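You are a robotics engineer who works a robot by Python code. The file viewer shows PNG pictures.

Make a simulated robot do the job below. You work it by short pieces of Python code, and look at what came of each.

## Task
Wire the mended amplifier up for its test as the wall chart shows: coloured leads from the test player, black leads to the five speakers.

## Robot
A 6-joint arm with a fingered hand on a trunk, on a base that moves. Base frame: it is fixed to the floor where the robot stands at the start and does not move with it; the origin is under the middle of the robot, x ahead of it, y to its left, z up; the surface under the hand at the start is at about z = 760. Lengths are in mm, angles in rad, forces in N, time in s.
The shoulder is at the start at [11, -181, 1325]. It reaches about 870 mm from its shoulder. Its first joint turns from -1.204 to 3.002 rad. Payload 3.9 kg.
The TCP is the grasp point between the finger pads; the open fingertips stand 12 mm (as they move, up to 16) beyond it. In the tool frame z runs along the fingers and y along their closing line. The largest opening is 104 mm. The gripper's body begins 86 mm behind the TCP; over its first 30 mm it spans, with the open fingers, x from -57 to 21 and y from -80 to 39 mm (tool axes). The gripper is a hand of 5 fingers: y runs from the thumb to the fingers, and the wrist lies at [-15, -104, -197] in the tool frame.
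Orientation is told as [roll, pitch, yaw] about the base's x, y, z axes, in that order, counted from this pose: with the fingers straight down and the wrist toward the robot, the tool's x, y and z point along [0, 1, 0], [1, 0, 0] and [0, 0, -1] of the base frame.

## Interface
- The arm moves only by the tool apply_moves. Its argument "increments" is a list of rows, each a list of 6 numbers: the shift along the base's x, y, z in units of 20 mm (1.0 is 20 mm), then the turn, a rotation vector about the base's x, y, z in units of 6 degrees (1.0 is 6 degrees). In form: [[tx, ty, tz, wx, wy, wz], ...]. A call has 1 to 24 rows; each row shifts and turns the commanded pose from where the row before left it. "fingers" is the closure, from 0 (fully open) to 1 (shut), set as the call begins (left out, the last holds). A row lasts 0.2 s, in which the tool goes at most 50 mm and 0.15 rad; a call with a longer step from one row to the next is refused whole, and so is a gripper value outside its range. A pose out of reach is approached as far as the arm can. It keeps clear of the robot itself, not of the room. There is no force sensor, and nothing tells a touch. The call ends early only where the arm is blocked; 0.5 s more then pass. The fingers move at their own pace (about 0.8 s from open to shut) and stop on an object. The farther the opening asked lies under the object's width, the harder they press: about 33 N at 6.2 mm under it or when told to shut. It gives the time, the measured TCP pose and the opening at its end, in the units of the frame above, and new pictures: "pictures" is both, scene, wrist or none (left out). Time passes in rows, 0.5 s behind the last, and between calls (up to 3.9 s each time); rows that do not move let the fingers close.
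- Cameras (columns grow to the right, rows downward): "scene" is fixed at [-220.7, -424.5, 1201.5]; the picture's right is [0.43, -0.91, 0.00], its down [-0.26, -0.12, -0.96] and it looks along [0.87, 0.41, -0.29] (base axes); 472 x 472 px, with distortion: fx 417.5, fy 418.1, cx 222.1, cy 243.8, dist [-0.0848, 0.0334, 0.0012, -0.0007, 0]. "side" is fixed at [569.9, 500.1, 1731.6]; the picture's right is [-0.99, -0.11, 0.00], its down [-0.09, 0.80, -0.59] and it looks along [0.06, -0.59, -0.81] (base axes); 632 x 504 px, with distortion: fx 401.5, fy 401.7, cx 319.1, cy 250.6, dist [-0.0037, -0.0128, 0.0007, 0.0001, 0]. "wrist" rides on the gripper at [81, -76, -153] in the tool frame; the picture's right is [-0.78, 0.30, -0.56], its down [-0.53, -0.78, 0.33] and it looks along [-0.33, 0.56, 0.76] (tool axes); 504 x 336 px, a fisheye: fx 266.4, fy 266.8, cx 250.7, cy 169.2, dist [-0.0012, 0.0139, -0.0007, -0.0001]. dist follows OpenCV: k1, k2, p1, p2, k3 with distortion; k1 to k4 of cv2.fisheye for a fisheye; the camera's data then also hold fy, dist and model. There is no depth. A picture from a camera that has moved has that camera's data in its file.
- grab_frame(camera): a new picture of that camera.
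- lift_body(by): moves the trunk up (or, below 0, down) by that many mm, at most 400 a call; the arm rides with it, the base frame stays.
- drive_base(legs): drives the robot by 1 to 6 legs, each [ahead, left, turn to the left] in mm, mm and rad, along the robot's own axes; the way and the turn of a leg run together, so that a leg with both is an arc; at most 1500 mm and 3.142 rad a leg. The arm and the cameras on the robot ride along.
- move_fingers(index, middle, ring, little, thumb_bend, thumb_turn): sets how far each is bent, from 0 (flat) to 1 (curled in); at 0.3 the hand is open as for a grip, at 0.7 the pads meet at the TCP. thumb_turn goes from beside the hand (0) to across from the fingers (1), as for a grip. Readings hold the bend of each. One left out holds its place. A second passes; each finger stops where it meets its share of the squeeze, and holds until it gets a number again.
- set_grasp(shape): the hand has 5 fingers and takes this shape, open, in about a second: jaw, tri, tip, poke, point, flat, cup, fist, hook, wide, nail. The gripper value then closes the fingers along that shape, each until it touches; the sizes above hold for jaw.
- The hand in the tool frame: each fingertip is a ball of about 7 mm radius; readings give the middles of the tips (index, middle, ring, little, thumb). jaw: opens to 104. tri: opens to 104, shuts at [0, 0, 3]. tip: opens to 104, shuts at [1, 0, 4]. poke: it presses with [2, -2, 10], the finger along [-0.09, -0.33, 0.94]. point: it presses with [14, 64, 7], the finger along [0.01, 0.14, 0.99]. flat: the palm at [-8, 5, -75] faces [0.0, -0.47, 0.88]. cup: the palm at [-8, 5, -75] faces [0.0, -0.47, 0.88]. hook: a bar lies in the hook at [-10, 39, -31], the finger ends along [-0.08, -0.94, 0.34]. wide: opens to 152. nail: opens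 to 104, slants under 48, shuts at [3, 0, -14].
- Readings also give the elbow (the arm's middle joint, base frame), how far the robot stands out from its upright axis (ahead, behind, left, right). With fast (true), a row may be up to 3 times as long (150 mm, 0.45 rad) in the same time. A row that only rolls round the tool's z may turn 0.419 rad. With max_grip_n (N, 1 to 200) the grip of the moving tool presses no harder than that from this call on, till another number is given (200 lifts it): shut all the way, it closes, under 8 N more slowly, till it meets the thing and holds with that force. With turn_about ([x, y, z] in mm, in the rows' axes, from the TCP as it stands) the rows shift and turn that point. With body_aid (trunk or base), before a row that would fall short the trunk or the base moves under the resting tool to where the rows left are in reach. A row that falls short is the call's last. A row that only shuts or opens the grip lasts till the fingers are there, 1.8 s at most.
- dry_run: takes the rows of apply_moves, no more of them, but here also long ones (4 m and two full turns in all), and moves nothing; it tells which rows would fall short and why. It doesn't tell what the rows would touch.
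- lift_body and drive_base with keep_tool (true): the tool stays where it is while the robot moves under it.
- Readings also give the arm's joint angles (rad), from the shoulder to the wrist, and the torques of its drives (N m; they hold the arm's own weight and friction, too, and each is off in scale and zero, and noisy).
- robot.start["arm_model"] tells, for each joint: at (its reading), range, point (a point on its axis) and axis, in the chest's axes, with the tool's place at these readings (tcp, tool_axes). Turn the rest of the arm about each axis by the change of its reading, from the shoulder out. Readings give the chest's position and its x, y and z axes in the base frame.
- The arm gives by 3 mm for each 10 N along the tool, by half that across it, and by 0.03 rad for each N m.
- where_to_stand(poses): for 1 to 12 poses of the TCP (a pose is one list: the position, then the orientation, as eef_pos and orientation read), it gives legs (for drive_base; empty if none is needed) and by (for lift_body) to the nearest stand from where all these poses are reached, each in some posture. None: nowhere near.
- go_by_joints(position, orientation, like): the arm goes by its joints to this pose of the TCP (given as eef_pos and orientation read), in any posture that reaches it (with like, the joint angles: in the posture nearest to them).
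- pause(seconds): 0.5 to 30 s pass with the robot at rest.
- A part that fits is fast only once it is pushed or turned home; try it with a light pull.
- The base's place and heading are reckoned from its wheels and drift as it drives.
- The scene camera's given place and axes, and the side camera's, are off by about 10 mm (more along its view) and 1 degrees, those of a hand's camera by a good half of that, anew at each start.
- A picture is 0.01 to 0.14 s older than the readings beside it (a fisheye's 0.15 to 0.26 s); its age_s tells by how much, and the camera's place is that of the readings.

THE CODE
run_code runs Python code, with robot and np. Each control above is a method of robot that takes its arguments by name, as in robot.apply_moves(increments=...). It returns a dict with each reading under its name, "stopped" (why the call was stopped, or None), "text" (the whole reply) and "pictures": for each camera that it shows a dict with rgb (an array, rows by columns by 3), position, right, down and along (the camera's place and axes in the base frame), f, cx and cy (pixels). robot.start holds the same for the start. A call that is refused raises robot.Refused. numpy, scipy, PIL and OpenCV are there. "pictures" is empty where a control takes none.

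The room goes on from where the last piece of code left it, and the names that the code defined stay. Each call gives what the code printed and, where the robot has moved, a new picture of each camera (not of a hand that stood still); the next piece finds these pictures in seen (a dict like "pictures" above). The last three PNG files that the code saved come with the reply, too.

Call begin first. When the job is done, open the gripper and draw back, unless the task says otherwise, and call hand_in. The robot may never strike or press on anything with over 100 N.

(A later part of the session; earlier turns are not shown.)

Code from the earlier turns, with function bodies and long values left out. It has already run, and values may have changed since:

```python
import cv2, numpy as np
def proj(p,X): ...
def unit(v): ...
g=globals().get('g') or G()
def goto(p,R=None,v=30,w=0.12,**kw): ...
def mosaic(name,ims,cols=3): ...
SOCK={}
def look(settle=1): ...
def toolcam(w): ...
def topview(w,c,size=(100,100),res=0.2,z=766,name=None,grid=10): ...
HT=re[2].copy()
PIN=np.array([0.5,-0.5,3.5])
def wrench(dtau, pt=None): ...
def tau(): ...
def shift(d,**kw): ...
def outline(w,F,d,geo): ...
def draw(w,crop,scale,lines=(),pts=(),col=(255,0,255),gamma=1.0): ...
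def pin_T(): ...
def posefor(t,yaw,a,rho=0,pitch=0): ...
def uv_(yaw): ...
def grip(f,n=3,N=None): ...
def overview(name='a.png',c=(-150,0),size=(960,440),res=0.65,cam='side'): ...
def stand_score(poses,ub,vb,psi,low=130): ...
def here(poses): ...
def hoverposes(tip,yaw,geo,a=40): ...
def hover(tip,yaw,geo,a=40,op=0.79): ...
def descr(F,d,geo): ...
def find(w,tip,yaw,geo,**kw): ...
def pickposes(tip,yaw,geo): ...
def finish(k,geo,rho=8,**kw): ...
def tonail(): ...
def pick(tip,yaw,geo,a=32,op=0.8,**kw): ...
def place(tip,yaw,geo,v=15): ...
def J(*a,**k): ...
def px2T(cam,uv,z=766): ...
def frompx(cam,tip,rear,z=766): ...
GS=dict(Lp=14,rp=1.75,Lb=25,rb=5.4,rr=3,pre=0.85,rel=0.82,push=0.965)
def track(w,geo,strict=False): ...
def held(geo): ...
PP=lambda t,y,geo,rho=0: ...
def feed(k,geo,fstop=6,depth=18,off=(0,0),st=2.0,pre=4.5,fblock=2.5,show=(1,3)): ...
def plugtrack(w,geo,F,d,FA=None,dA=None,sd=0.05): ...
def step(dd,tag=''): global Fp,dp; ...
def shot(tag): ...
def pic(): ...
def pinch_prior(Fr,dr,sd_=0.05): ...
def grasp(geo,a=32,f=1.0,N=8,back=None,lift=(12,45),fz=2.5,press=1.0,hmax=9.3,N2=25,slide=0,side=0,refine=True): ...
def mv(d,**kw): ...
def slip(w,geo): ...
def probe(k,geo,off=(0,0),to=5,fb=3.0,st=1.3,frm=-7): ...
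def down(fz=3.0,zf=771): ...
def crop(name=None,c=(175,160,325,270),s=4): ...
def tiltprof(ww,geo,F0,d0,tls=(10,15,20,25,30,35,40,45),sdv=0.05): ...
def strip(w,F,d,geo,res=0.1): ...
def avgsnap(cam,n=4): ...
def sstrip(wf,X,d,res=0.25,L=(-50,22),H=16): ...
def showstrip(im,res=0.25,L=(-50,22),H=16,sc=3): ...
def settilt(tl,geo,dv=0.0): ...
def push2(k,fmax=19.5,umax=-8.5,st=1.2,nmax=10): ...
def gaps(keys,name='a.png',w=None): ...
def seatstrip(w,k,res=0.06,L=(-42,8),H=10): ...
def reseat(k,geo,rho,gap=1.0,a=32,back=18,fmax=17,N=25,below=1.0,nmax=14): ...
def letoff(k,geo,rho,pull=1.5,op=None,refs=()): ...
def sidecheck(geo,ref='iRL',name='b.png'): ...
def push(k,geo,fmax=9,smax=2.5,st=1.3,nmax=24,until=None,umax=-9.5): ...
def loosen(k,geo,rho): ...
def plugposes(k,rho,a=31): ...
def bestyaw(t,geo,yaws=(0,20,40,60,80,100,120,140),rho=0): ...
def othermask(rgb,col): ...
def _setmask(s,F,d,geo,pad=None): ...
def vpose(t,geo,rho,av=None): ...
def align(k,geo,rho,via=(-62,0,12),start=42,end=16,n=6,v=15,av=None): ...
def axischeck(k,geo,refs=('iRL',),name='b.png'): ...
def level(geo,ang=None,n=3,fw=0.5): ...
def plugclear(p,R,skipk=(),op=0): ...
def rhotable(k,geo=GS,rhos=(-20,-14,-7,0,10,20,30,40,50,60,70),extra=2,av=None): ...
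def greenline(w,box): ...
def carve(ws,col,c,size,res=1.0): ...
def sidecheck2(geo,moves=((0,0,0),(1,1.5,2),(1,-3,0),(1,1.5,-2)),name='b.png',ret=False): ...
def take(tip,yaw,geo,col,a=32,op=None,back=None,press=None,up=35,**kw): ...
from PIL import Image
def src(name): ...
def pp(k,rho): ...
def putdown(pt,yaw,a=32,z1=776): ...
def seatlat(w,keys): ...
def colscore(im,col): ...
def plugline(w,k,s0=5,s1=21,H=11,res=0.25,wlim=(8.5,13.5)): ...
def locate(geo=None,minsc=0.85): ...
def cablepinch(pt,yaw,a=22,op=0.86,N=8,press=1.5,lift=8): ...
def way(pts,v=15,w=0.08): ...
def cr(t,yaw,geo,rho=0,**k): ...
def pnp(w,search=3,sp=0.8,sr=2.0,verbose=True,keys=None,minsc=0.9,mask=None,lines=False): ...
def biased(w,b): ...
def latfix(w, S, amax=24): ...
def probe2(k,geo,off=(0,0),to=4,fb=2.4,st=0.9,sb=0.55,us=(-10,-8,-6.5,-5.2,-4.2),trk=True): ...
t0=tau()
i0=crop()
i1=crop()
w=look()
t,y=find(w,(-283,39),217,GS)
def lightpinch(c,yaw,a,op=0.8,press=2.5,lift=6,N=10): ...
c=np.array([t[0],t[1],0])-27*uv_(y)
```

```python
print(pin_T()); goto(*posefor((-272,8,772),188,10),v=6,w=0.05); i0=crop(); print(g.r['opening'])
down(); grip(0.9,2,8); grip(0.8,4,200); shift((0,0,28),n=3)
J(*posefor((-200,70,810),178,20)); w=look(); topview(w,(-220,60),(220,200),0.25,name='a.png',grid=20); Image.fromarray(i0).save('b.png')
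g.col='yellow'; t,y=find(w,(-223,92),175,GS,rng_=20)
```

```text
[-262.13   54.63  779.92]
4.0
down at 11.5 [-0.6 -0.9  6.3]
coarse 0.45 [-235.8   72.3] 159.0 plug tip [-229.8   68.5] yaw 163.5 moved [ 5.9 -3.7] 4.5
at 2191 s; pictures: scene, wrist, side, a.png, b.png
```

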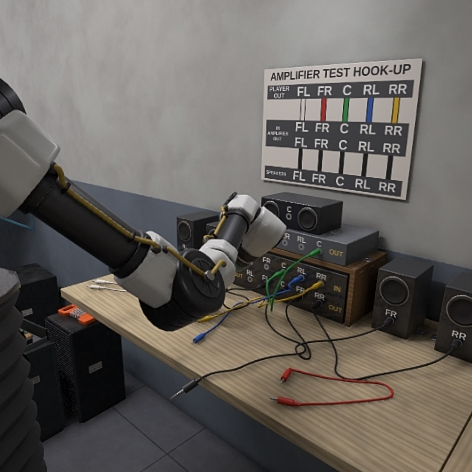

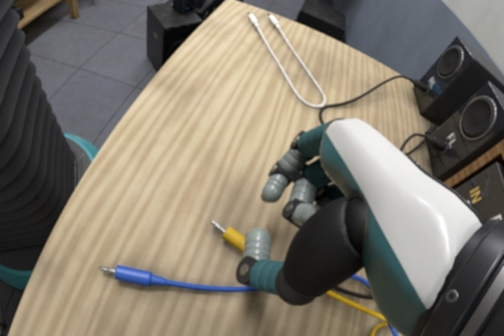

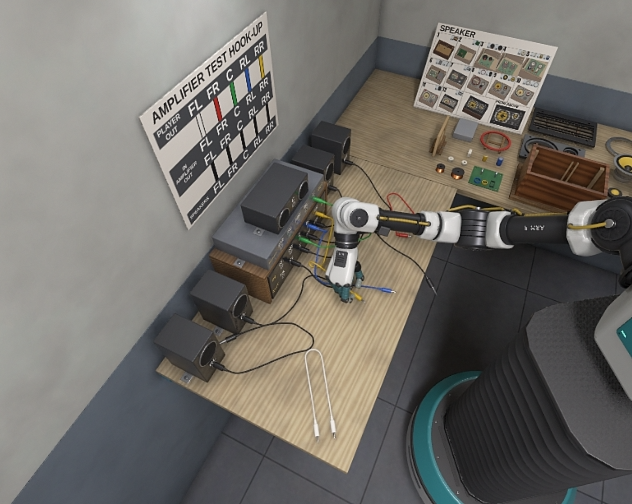

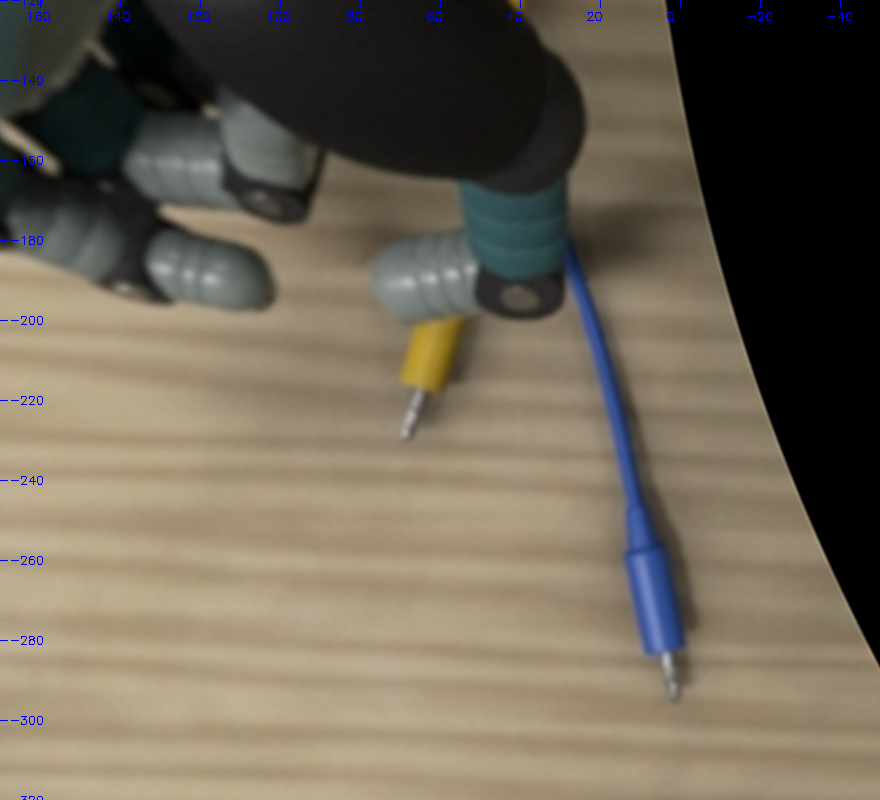

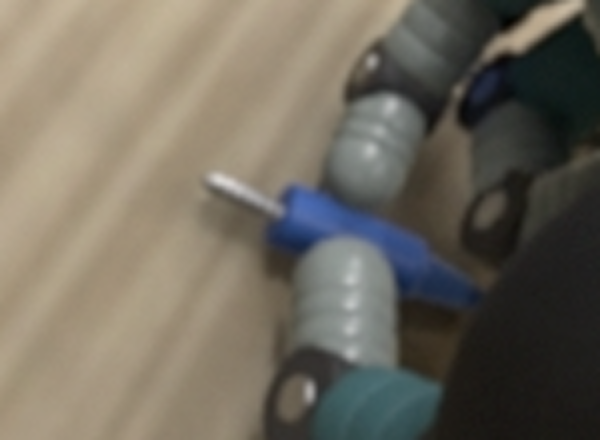

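```python
ok=take(t,y,GS,'yellow',a=24,up=20); print(ok)
```

```text
coarse 0.56 plug tip [-236.5   50.7] yaw 163.0 moved [ 0.9 -1.1] 3.5
plug tip [-238.3   47.6] yaw 169.2 moved [-1.8 -3.1] 6.1
tilt 24 tips above table 9.7 rings 1 [-0.6 -2.   5.5]
tips [4.6, 6.6, -12.2] [4.1, -13.0, -15.4]
table tip [30.3 -3.8  1.7] F [17.8 -3.8 -4. ] tilt 24.2 side 0.3 rms 1.86 grip at 16.3, axis below 3.5
lift  tip [29.9 -5.7  1.5] F [17.4 -5.  -4.1] tilt 24.3 side -3.0 rms 1.59 tips [  4.6   6.6 -12.2] [  4.1 -13.  -15.4]
opening 3.0 2.2 tip [29.7 -5.1  1.7] F [17.3 -4.9 -3.9] tilt 24.2 side -1.0 rms 1.57
True
at 2218 s; pictures: scene, wrist, side, a.png
```

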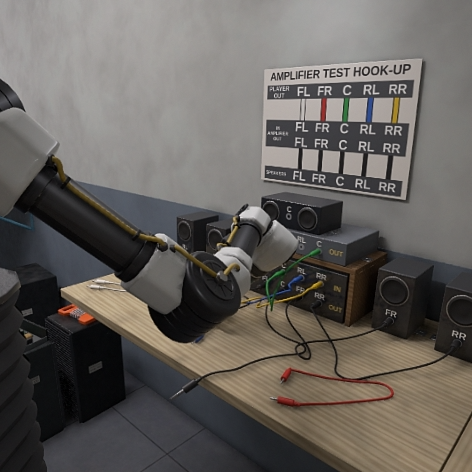

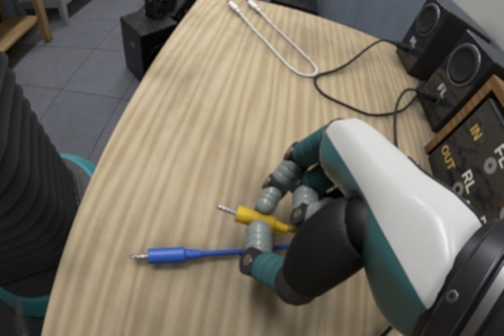

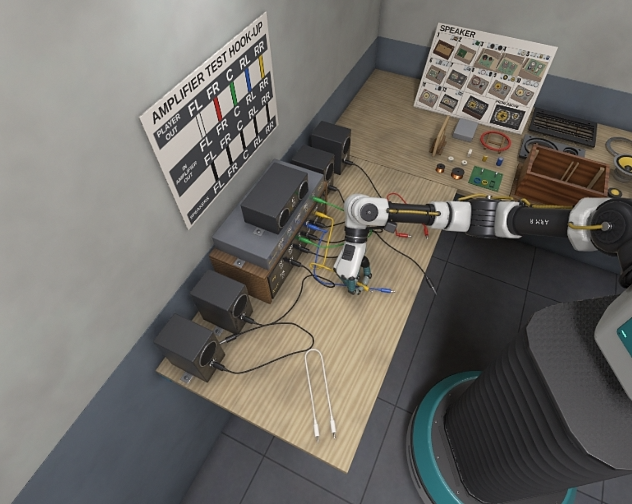

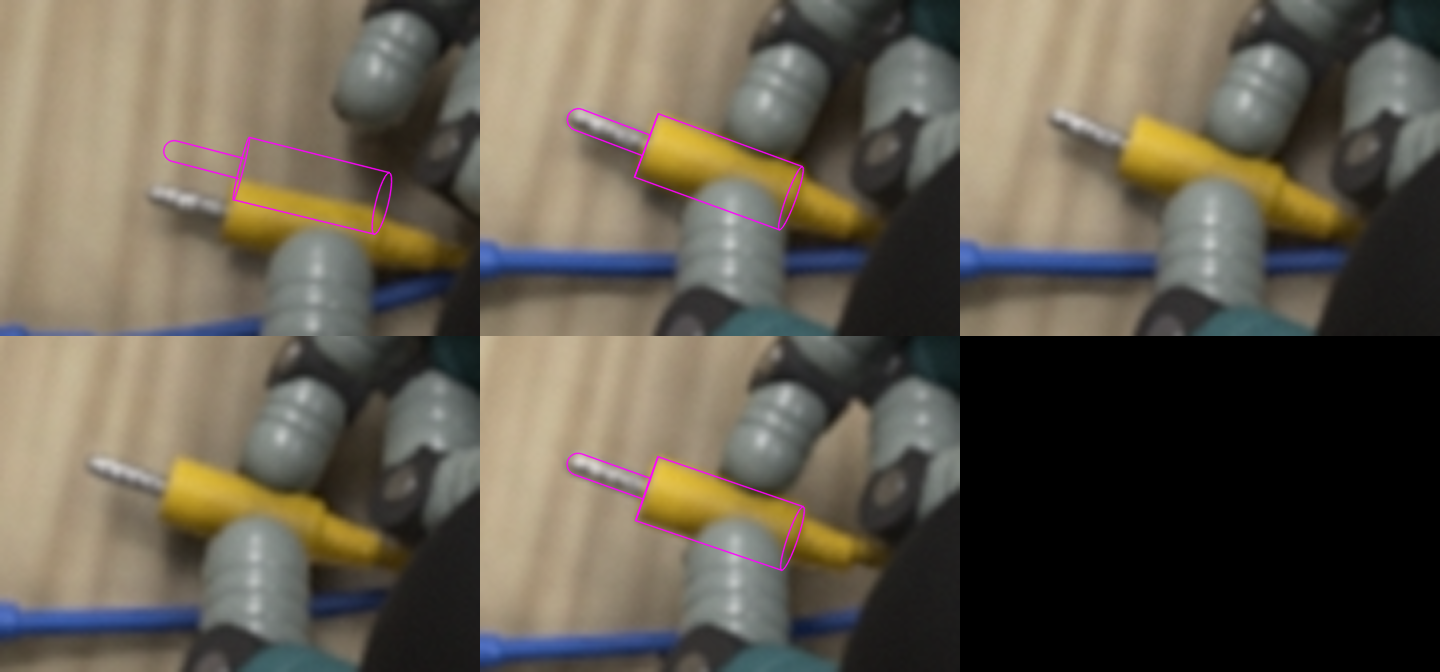

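```python
grip(1.0,1,9)
goto(*posefor((-200,105,782),150,24),v=12,w=0.08); print(g.r['opening'])
goto(*posefor((-160,170,778),120,24),v=12,w=0.08); print(g.r['opening']); i0=crop()
down(); grip(0.9,2,8); grip(0.8,4,200); shift((0,0,28),n=3); w=look(); topview(w,(-150,140),(220,200),0.25,name='a.png',grid=20); Image.fromarray(i0).save('b.png')
```

```text
2.0
2.0
down at 8.6 [-2.  -1.1  6. ]
at 2233 s; pictures: scene, wrist, side, a.png, b.png
```

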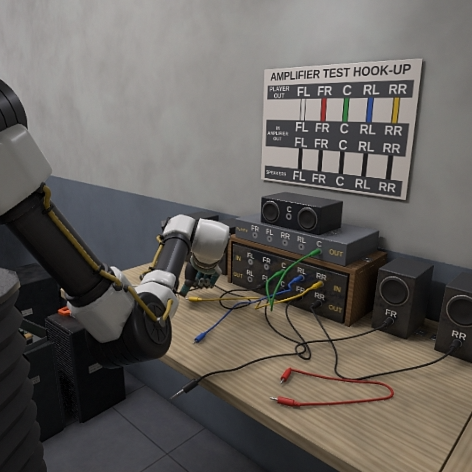

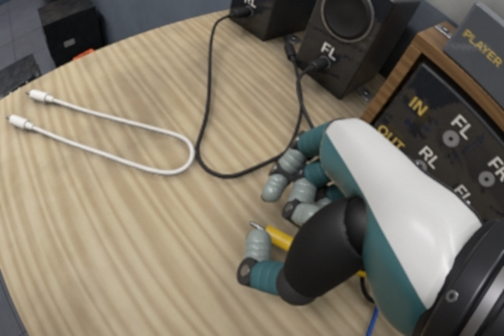

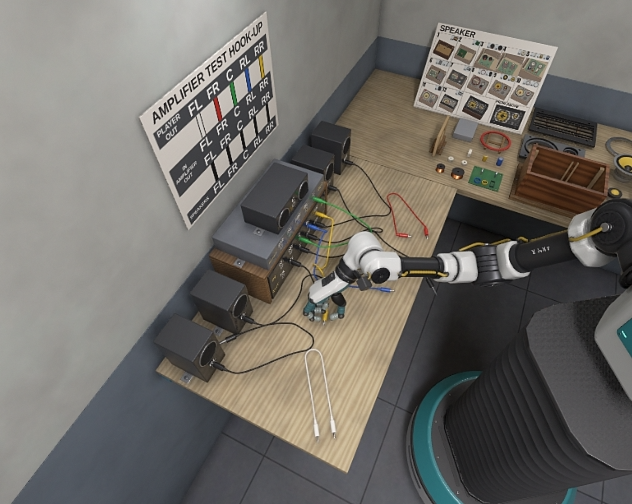

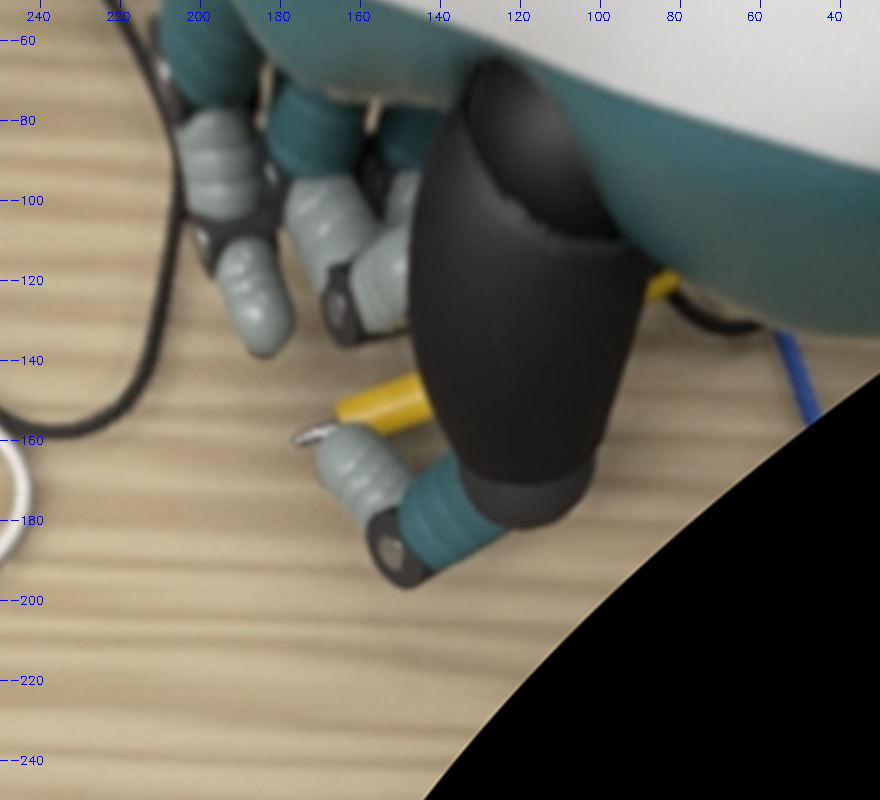

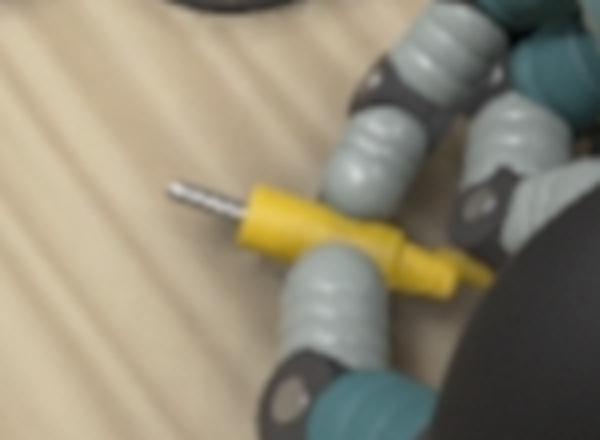

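```python
shift((-20,0,40),n=3)
g.col='blue'; w=hover((-296,10),188,GS,a=31,op=0.81); t,y=find(w,(-296,10),188,GS,rng_=25); topview(w,(-250,30),(200,200),0.25,name='a.png',grid=20)
overview('b.png',c=(-170,60),size=(400,360),res=0.4)
```

```text
coarse 0.52 [-292.5   -0.5] 200.0 plug tip [-291.6    0.3] yaw 196.0 moved [0.9 0.7] -4.0
at 2239 s; pictures: scene, wrist, side, a.png, b.png
```

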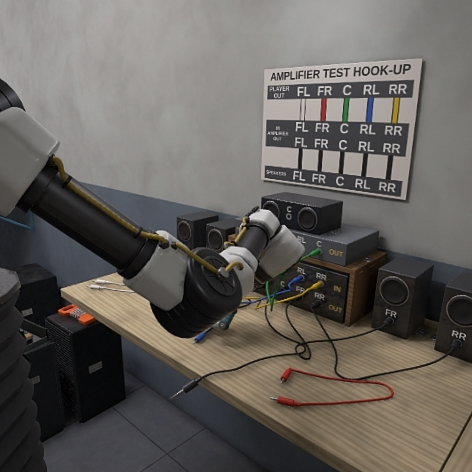

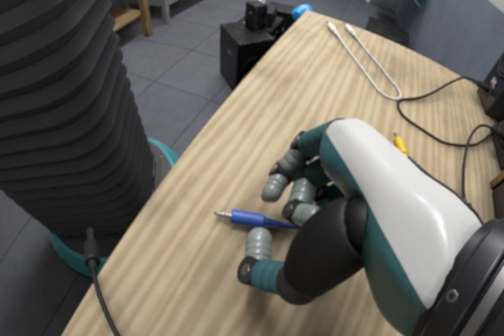

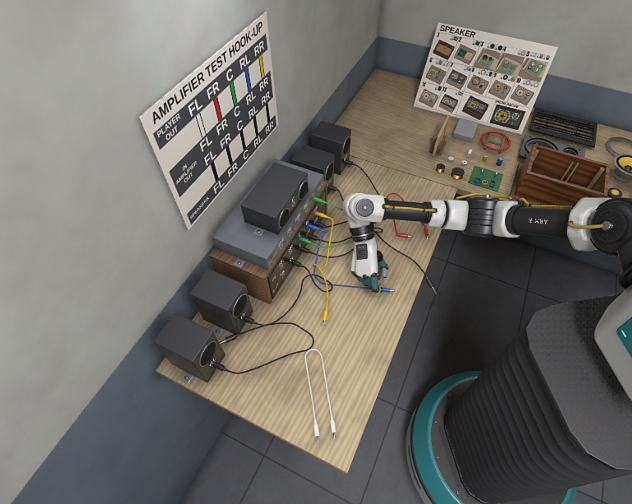

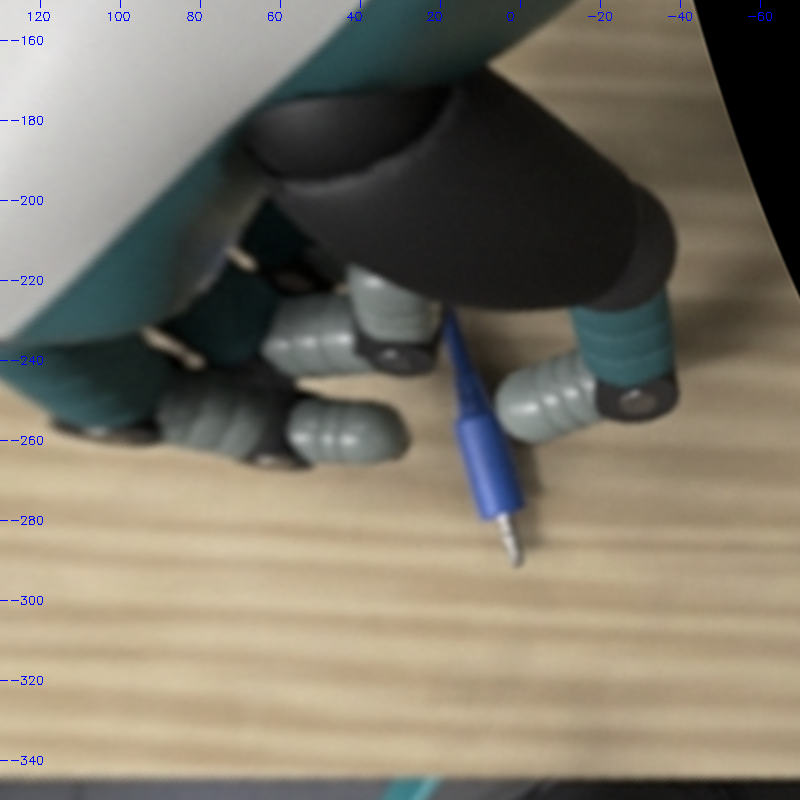

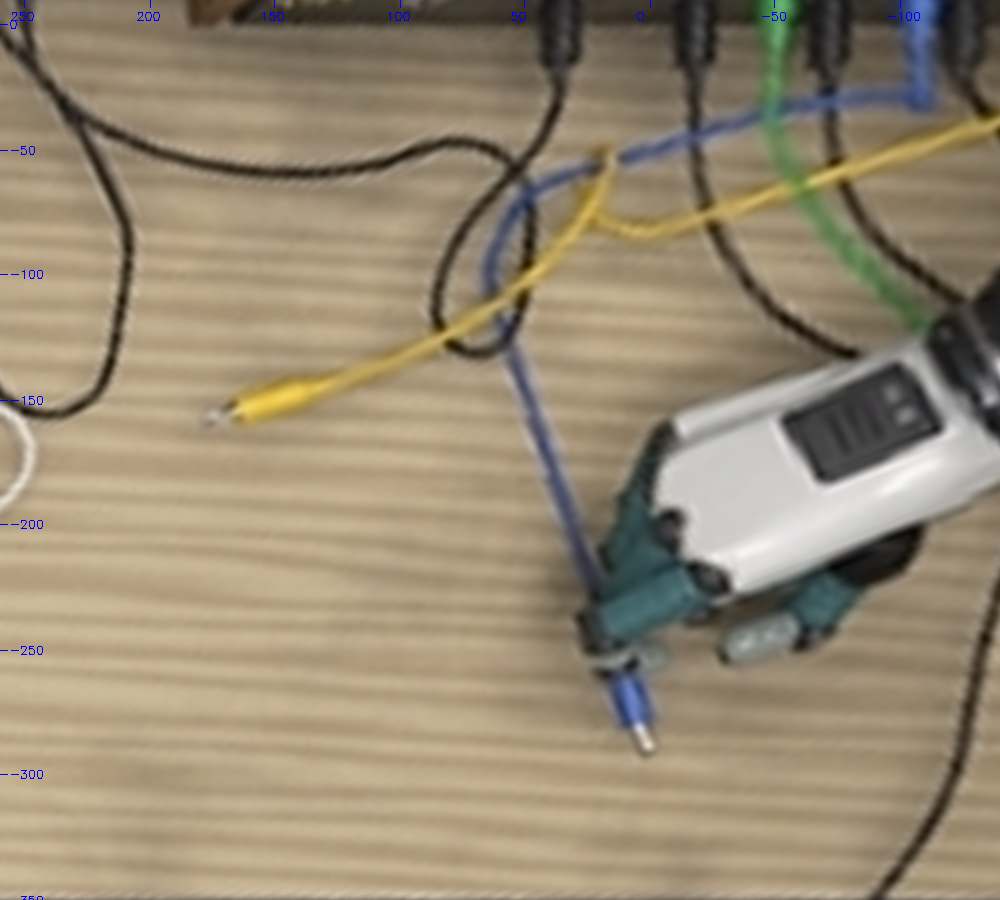

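```python
for a in (28,31): print(a,here(hoverposes(t,196,GS,a)))
for st in [(-780,100,35),(-780,140,35),(-760,100,35),(-780,100,45),(-770,140,42),(-780,60,35),(-780,180,35)]:
    print(st,round(float(stand_score(hoverposes(t,196,GS,31)[1:3],*st)),2),[round(float(stand_score([posefor(SOCK['pRL']+[-90,0,12],0,29,r),posefor(SOCK['pRL']+[-14,0,0],0,29,r)],*st)),2) for r in (-15,0,15,30)])
```

```text
28 [-0.01, 0.01, 0.06, 0.04]
31 [None, None, 0.01, -0.01]
(-780, 100, 35) -9.0 [0.16, 0.08, 0.04, 0.15]
(-780, 140, 35) -9.0 [0.16, 0.08, 0.08, 0.32]
(-760, 100, 35) 0.01 [0.12, 0.03, -0.0, 0.15]
(-780, 100, 45) 0.25 [-0.01, -9.0, -9.0, -9.0]
(-770, 140, 42) 0.22 [0.01, -0.0, -9.0, -9.0]
(-780, 60, 35) -9.0 [0.17, 0.09, 0.03, 0.07]
(-780, 180, 35) -9.0 [0.16, 0.1, 0.17, -9.0]
at 2239 s; pictures: none, as the robot has not moved
```

```python
ok=take(t,y,GS,'blue',a=22,up=3); print(ok)
if ok:
    goto(*posefor((-262,62,776),174,22),v=8,w=0.06); down(); grip(0.9,2,8); grip(0.81,4,200); shift((0,0,25),n=3)
    w=look(); t,y=find(w,(-291,65),175,GS,rng_=20,dyaw=40); topview(w,(-250,60),(200,200),0.25,name='b.png',grid=20)
```

```text
coarse 0.45 plug tip [-292.4   -0.3] yaw 195.9 moved [ 0.7 -0.5] -0.0
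plug tip [-291.3   -0.3] yaw 196.9 moved [ 1.2 -0.1] 1.0
tilt 22 tips above table 7.4 rings 0 [-0.5 -1.   5.6]
tips [3.7, 9.6, -14.8] [2.7, -10.1, -17.6]
table tip [29.6 -1.4 -2.1] F [17.  -1.  -7.4] tilt 22.5 side -1.8 rms 1.19 grip at 16.1, axis below 2.9
lift  tip [29.4 -2.8 -1.7] F [16.7 -2.1 -7. ] tilt 22.6 side -3.0 rms 1.00 tips [  4.2  10.1 -13.8] [  2.6 -10.8 -15.2]
opening 7.8 5.4 tip [29.6 -2.7 -1.4] F [17.  -2.2 -6.7] tilt 22.6 side -2.2 rms 0.87
True
down at 7.5 [-0.5 -0.7  3.5]
coarse 0.53 [-292.   67.] 175.0 plug tip [-290.5   66.9] yaw 171.1 moved [ 1.5 -0.1] -3.9
at 2267 s; pictures: scene, wrist, side, a.png, b.png
```

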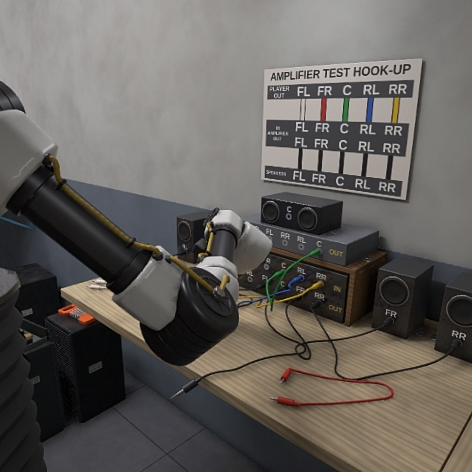

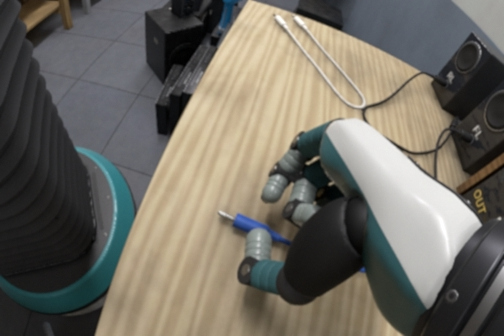

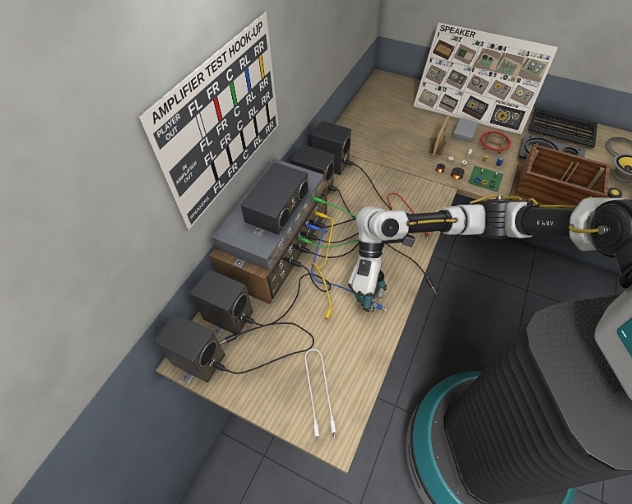

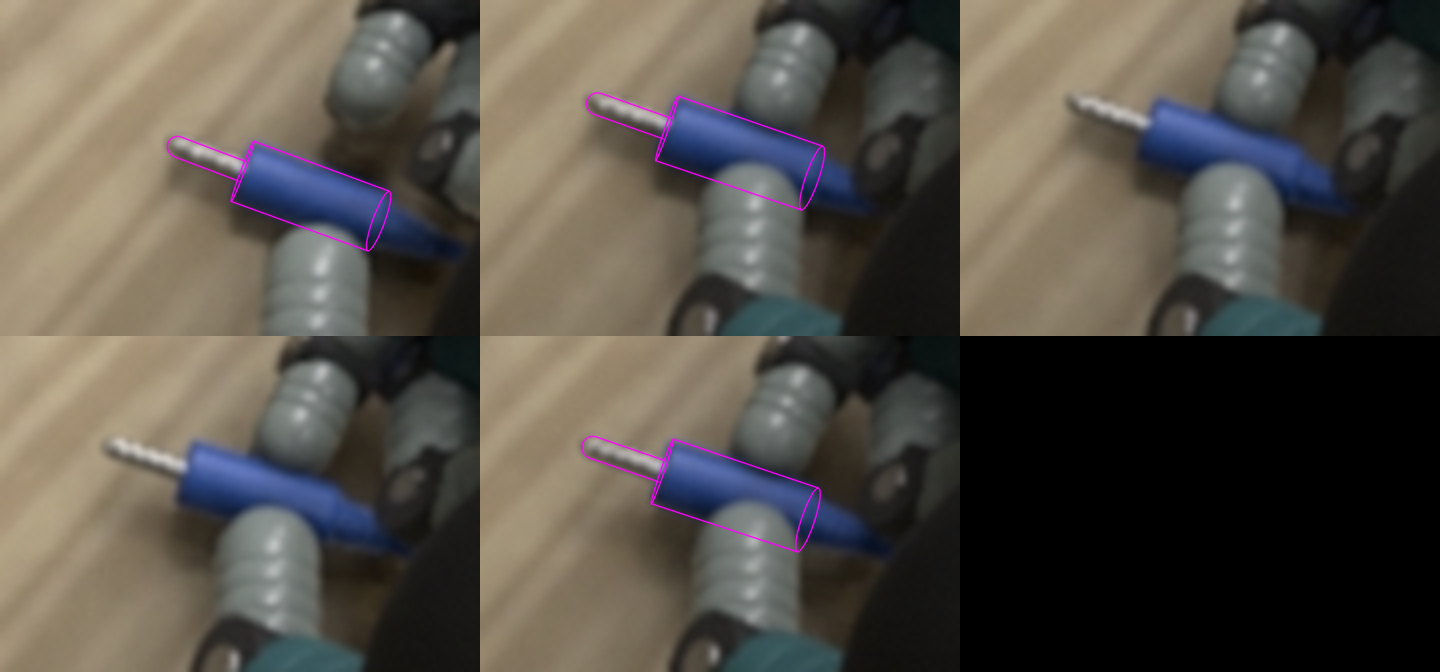

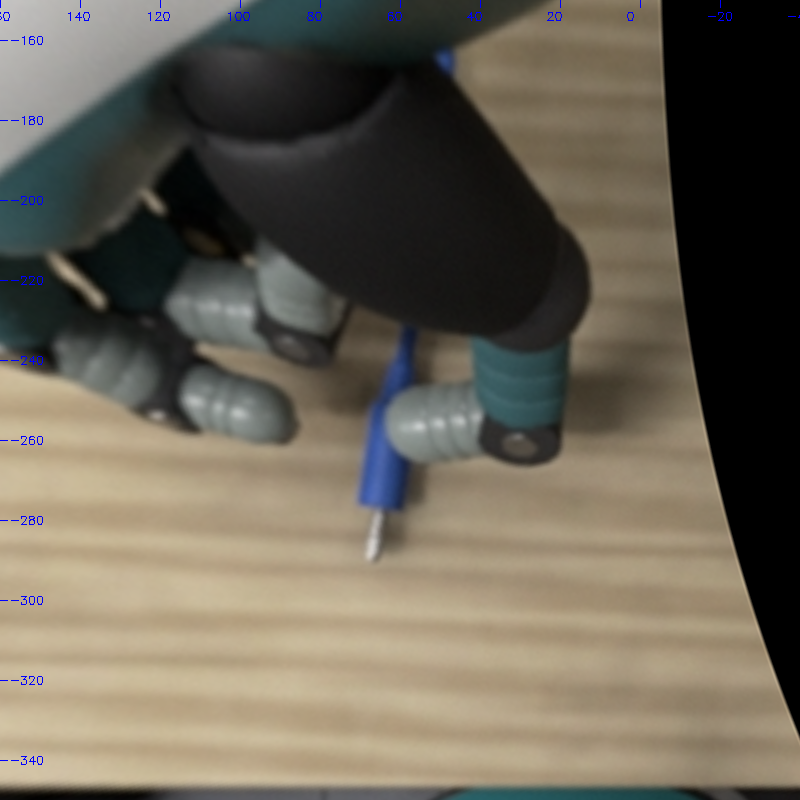

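```python
ok=take(t,y,GS,'blue',a=32,up=25); print(ok)
path=[((-255,80,825),135,0),((-190,70,870),80,0),((-120,30,910),30,10),((-60,-5,932),0,28)]
print([here([PP(p,yw,GS,r)]) for p,yw,r in path]); rhotable('pRL',GS,rhos=(-22,-18,-14,-10,-5,0,10,20,30))
```

```text
coarse 0.42 plug tip [-291.3   67.3] yaw 171.7 moved [ 1.6 -1.1] 0.6
plug tip [-291.9   65.9] yaw 171.9 moved [-0.6 -1.4] 0.1
tilt 32 tips above table 7.4 rings 0 [-0.  -0.2  5.1]
tips [4.2, 11.0, -15.4] [4.0, -9.9, -17.5]
table tip [26.2 -0.1  1. ] F [14.6 -0.3 -6.3] tilt 32.2 side 1.1 rms 1.68 grip at 14.3, axis below 3.0
lift  tip [26.  -1.7  1.3] F [14.4 -1.5 -6. ] tilt 32.4 side -1.0 rms 1.31 tips [  2.6  11.  -14.5] [  4.1 -10.5 -16.1]
opening 8.2 8.3 tip [26.  -0.6  1.2] F [14.4 -0.8 -6.1] tilt 32.3 side 1.1 rms 1.18
True
[[np.float64(0.62)], [0.34], [0.24], [0.09]]
pRL -22:0.26/spk19/pC10 -18:0.28/pla20/pC7 -14:0.30/pla20/pC4 -10:0.32/pla20/pC2 -5:0.35/pla20/pC0 0:0.35/pla20/pC-3 10:0.32/pla20/pC-8 20:0.31/pla20/pC-14 30:0.33/amp18/pC-8
at 2285 s; pictures: scene, wrist, side, a.png
```

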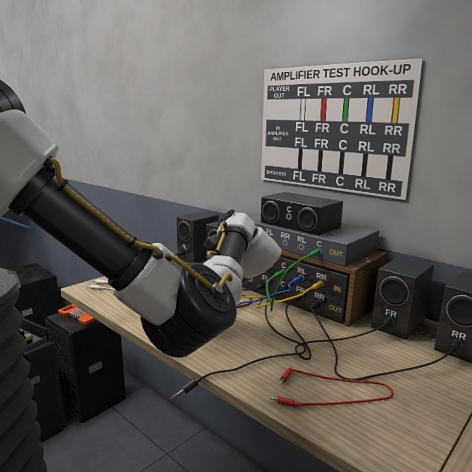

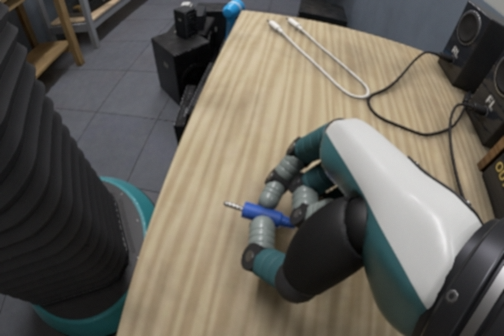

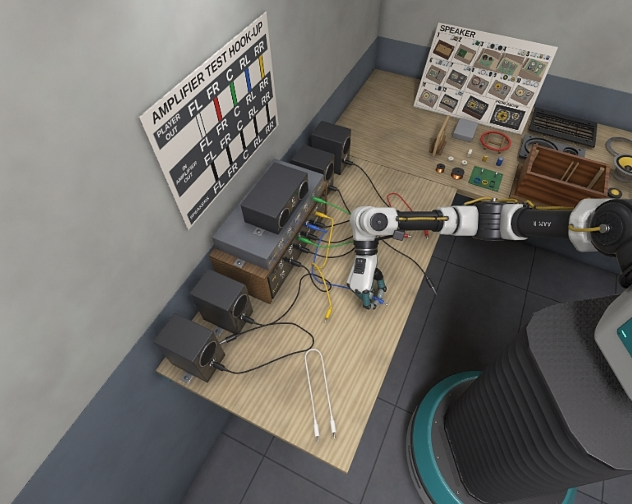

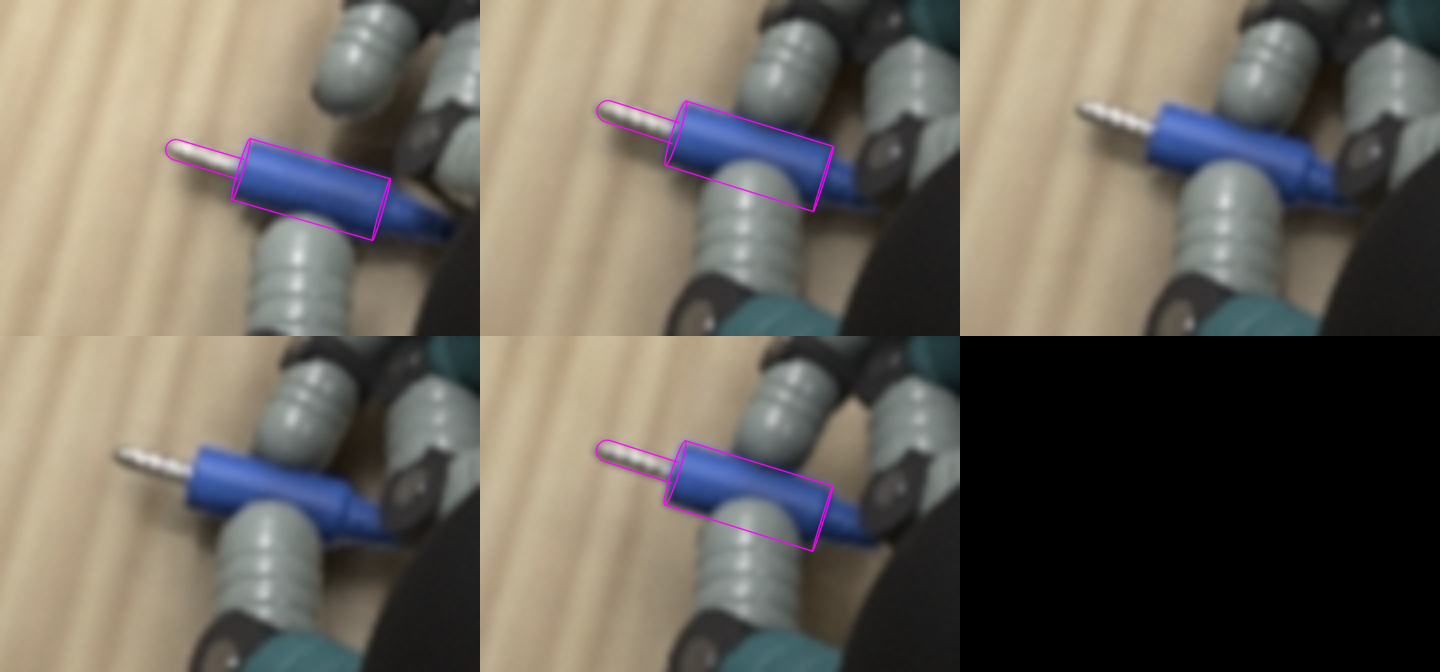

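```python
g.cims=[]; g.bias=np.zeros(3)
for p,yw,r in path[:3]: cr(p,yw,GS,r)
mosaic('a.png',g.cims,3)
```

```text
carry tip [26.  -0.3  1.2] F [14.4 -0.7 -6.1] tilt 32.1 side 1.7 rms 1.32
   open 8.3 mid [-9.2, -2.8, -59.4]
carry tip [26.   0.3  1.2] F [14.4 -0.5 -6. ] tilt 32.1 side 3.3 rms 1.91
   open 8.3 mid [-9.2, -2.8, -59.4]
carry tip [25.8  0.6  1.4] F [14.3 -0.5 -5.9] tilt 32.2 side 4.5 rms 2.37
   open 8.0 mid [-9.2, -2.8, -59.4]
at 2295 s; pictures: scene, wrist, side, a.png
```

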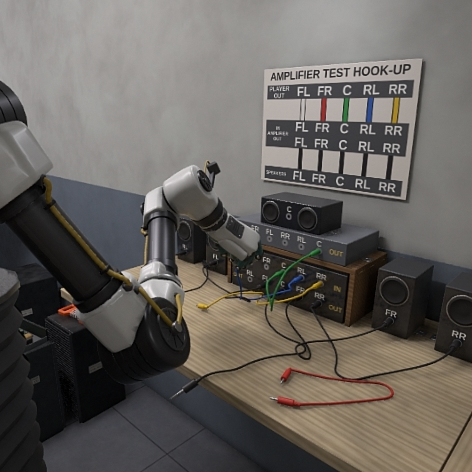

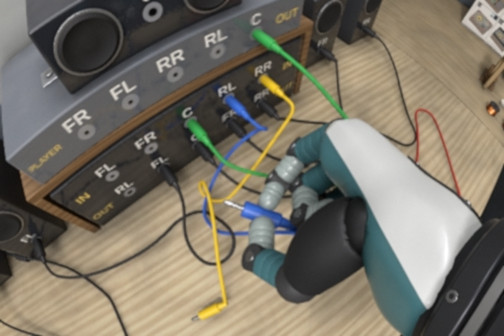

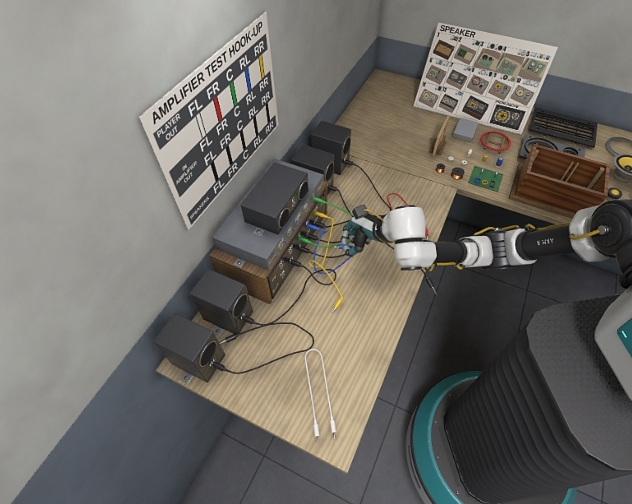

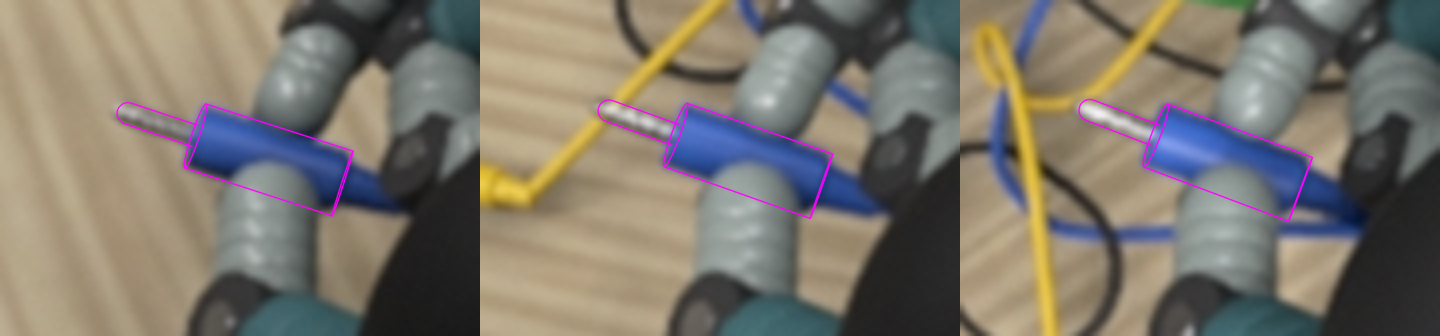

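```python
g.cims=[]
cr((-55,-22,928),0,GS,28)
g.est=np.zeros(3); w=locate(GS); track(w,GS); tiltprof(w,GS,g.F,g.d); sidecheck2(GS); print(g.bias)
Image.fromarray(draw(g.w,(195,175,315,259),6,outline(toolcam(g.w),g.F,g.d,GS))).save('a.png')
```

```text
poor fit 5.61, kept the old pose
carry tip [25.8  0.6  1.4] F [14.3 -0.5 -5.9] tilt 32.2 side 4.5 rms 5.61
   open 8.0 mid [-9.2, -2.8, -59.4]
poor fit 6.01, kept the old pose
10:6.479(3.6) 15:6.190(3.2) 20:6.041(3.0) 25:5.950(3.5) 30:5.979(5.1) 35:5.974(6.8) 40:5.976(9.0) 45:5.843(11.2)
poor fit 5.62, kept the old pose
poor fit 5.20, kept the old pose
poor fit 6.38, kept the old pose
poor fit 6.48, kept the old pose
side gain 0.65 rings [6, 7, 6, 7] tip [25.8  0.6  1.4] F [14.3 -0.5 -5.9] tilt 32.2 side 4.5 rms 6.48 open 8.0
[ 0.11  0.32 -0.78]
at 2301 s; pictures: scene, wrist, side, c.png, b.png, a.png
```

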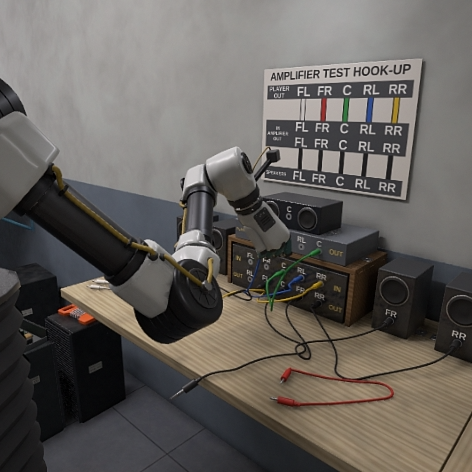

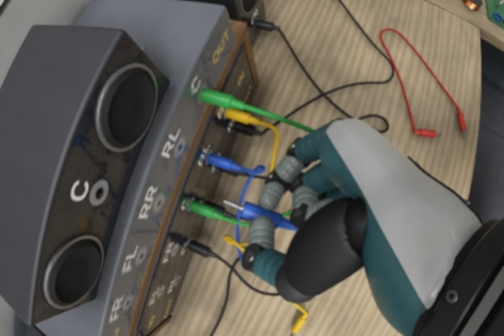

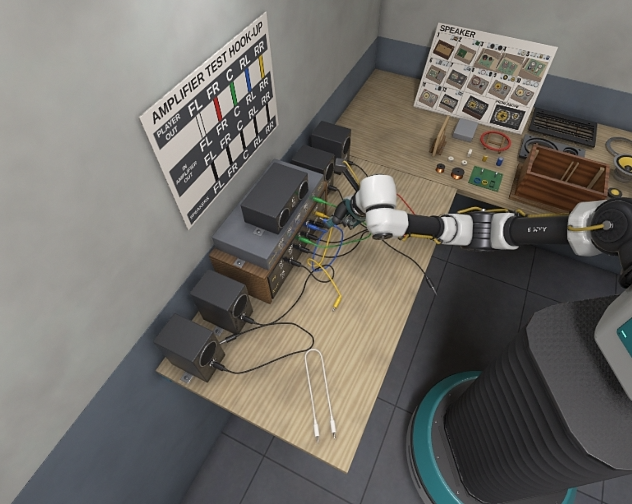

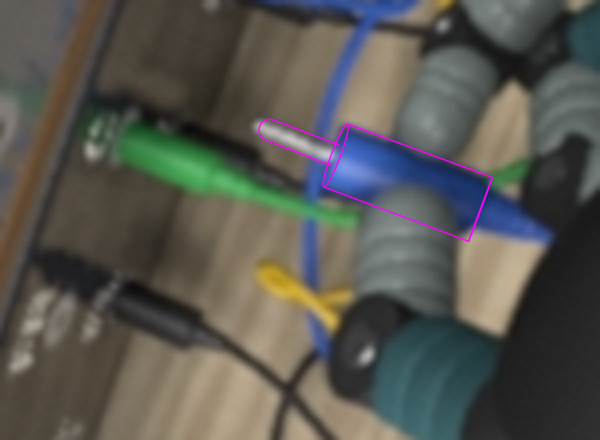

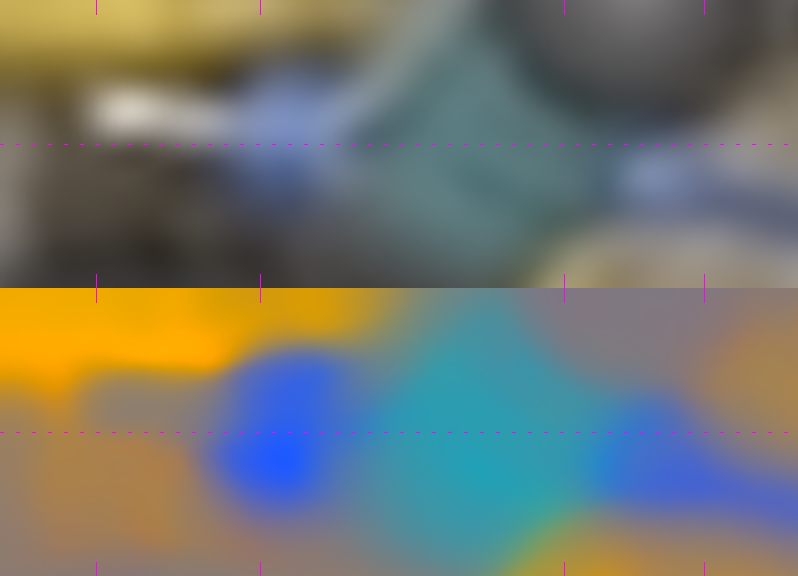

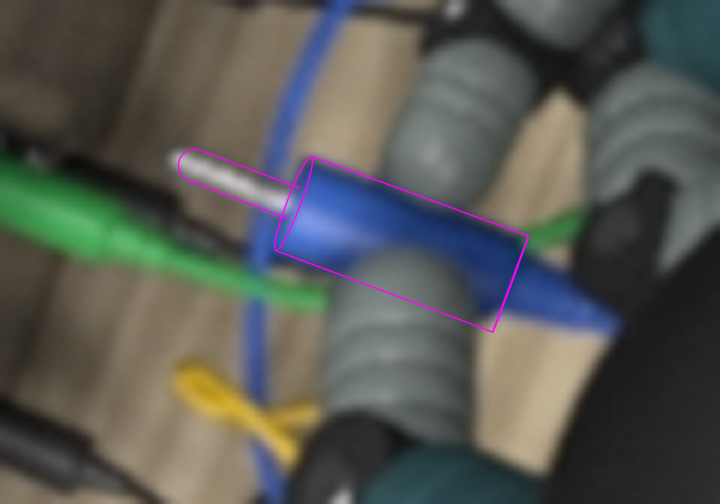

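```python
print(src('toolcam')); print(src('fing_excl')); print(src('showstrip'))
code='''
def toolstrip(w,F,d,L=(-40,18),H=12,res=0.2):
    c=toolcam(w); ray=unit(F-c['position']); e=unit(np.cross(ray,d)); e*=np.sign(e[1])
    ss=np.arange(L[1],L[0]-.01,-res); ts=np.arange(H,-H-.01,-res)
    Pn=F+ss[None,:,None]*d+ts[:,None,None]*e; q=proj(c,Pn.reshape(-1,3)).reshape(len(ts),len(ss),2).astype(np.float32)
    return cv2.remap(w['rgb'],q[...,0],q[...,1],cv2.INTER_CUBIC),ss,ts,e,ray
def colmeas(w,F,d,col):
    im,ss,ts,e,ray=toolstrip(w,F,d); sc=colscore(im,col); out=[]
    def edge(p,sg):
        # outermost half-level crossing of the run that holds the axis
        i=len(ts)//2
        if p[i]<0.5: return None
        while 0<i<len(ts)-1 and p[i]>=0.5: i-=sg
        if p[i]>=0.5: return None
        a,b=p[i+sg],p[i]; return ts[i+sg]+(ts[i]-ts[i+sg])*(a-0.5)/(a-b)
    for s,wd in [(s,11.1) for s in np.arange(-2,-7.1,-0.6)]+[(s,None) for s in np.arange(-27,-33.1,-0.6)]:
        j=np.abs(ss-s).argmin(); p=sc[:,j-1:j+2].mean(1); a,b=edge(p,1),edge(p,-1)
        if a is None or b is None: continue
        wdt=a-b; ok=(9.8<wdt<13.2) if wd else (3.5<wdt<9.8)
        if ok: out.append((s,(a+b)/2,wdt))
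    out=np.array(out).reshape(-1,3); fr=out[out[:,0]>-10]; rr=out[out[:,0]<-10]
    g_=im.astype(float).min(2); m=(ss>3)&(ss<10); k=np.abs(ts)<4; p=g_[k][:,m].mean(1); p=np.clip(p-(p.max()+np.percentile(p,20))/2,0,None); pin=float((p*ts[k]).sum()/(p.sum()+1e-6))
    ax=[]
    for t in (-3.6,3.6):
        p=sc[np.abs(ts-t)<0.7].mean(0); j=np.abs(ss+4).argmin()
        while j>0 and p[j]>=0.5: j-=1
        ax.append(float(ss[j]))
    f=lambda x:(float(np.mean(x[:,0])),float(np.median(x[:,1])),float(np.median(x[:,2])),len(x)) if len(x)>=3 else None
    return dict(front=f(fr),rear=f(rr),pin=pin,ax=ax,im=im,e=e,ray=ray)
def stripview(w,F,d,geo):
    im,ss,ts,e,ray=toolstrip(w,F,d,res=0.08); im=np.clip(255*(im/255.)**0.8,0,255).astype(np.uint8).copy()
    P=lambda s,t:(int(round((ss[0]-s)/0.08)),int(round((ts[0]-t)/0.08)))
    for a,b in [((geo['Lp'],-1.8),(geo['Lp'],1.8))]+[((s0,sg*r),(s1,sg*r)) for s0,s1,r in ((geo['Lp'],0,geo['rp']),(0,-geo['Lb'],geo['rb']),(-geo['Lb'],-geo['Lb']-6,3.8)) for sg in (1,-1)]+[((s,-geo['rb']),(s,geo['rb'])) for s in (0,-geo['Lb'])]:
        cv2.line(im,P(*a),P(*b),(255,0,255),1)
    return im
def shiftplug(geo,t_tip=0,t_rear=0,ds=0):
    # move the in-hand model sideways in the picture (mm at the tip, at s=-30) and along its axis, keeping its tilt
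    c=toolcam(g.w); ray=unit(g.F-c['position']); e=unit(np.cross(ray,g.d)); e*=np.sign(e[1]); tl=np.degrees(np.arctan2(g.d[2],g.d[0]))
    A=g.F+geo['Lp']*g.d+t_tip*e; B=g.F-30*g.d+t_rear*e; d=unit(A-B); g.F=A-(geo['Lp']-ds)*d; g.d=d
    s0=(g.F-PIN)@g.d; C0=g.F-s0*g.d; v=unit(C0-c['position']); n=unit(np.cross(v,g.d))
    dd=np.array([np.cos(np.radians(tl)),0,np.sin(np.radians(tl))]); dd[1]=-(n[0]*dd[0]+n[2]*dd[2])/n[1]; dd=unit(dd)
    g.F,g.d=C0+s0*dd,dd; g.FA,g.dA=g.F.copy(),g.d.copy()
def settilt0(tl,geo,dv=0.0):
    s0=(g.F-PIN)@g.d; C0=g.F-s0*g.d; v=unit(C0-HT); n=unit(np.cross(v,g.d)); C0=C0+dv*v
    dd=np.array([np.cos(np.radians(tl)),0,np.sin(np.radians(tl))]); dd[1]=-(n[0]*dd[0]+n[2]*dd[2])/n[1]; dd=unit(dd)
    g.FA,g.dA=C0+s0*dd,dd; g.F,g.d=g.FA.copy(),dd.copy()
def cm(w=None):
    m=colmeas(w or g.w,g.F,g.d,g.col); r=lambda x:None if x is None else np.round(x[1:],2).tolist()
    print('front',r(m['front']),'rear',r(m['rear']),'pin %.2f'%m['pin'],'ax',np.round(m['ax'],1)); return m
'''
open('lib39.py','w').write(code); exec(code)
T0=g.F+GS['Lp']*g.d; ray=unit(T0-HT); settilt0(22.5,GS,0); print('tip moved along ray',((g.F+GS['Lp']*g.d)-T0)@ray, descr(g.F,g.d,GS))
for x in g.sc: cm(x[0])
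mosaic('a.png',[stripview(x[0],g.F,g.d,GS) for x in g.sc],2)
```

```text
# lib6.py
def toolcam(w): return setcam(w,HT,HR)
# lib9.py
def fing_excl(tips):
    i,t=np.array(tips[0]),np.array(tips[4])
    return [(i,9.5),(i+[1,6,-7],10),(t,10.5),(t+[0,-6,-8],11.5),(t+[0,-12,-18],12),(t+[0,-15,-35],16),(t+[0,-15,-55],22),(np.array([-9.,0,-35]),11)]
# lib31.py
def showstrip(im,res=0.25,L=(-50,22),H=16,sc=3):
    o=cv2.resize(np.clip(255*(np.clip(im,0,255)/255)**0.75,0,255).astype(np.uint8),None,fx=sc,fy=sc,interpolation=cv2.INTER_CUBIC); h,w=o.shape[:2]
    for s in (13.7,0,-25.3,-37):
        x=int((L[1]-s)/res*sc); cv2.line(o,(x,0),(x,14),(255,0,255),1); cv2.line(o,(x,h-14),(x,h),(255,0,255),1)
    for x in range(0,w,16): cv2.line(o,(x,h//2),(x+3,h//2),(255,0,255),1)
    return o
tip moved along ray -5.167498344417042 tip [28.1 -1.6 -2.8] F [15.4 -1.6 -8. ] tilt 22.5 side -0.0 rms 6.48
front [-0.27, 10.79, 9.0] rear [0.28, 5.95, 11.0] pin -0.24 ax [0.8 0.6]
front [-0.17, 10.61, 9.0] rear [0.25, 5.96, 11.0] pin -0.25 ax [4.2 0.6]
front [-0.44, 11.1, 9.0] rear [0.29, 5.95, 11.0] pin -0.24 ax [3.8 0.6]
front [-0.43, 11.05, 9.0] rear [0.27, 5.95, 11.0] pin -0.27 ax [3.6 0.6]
at 2301 s; pictures: a.png
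```

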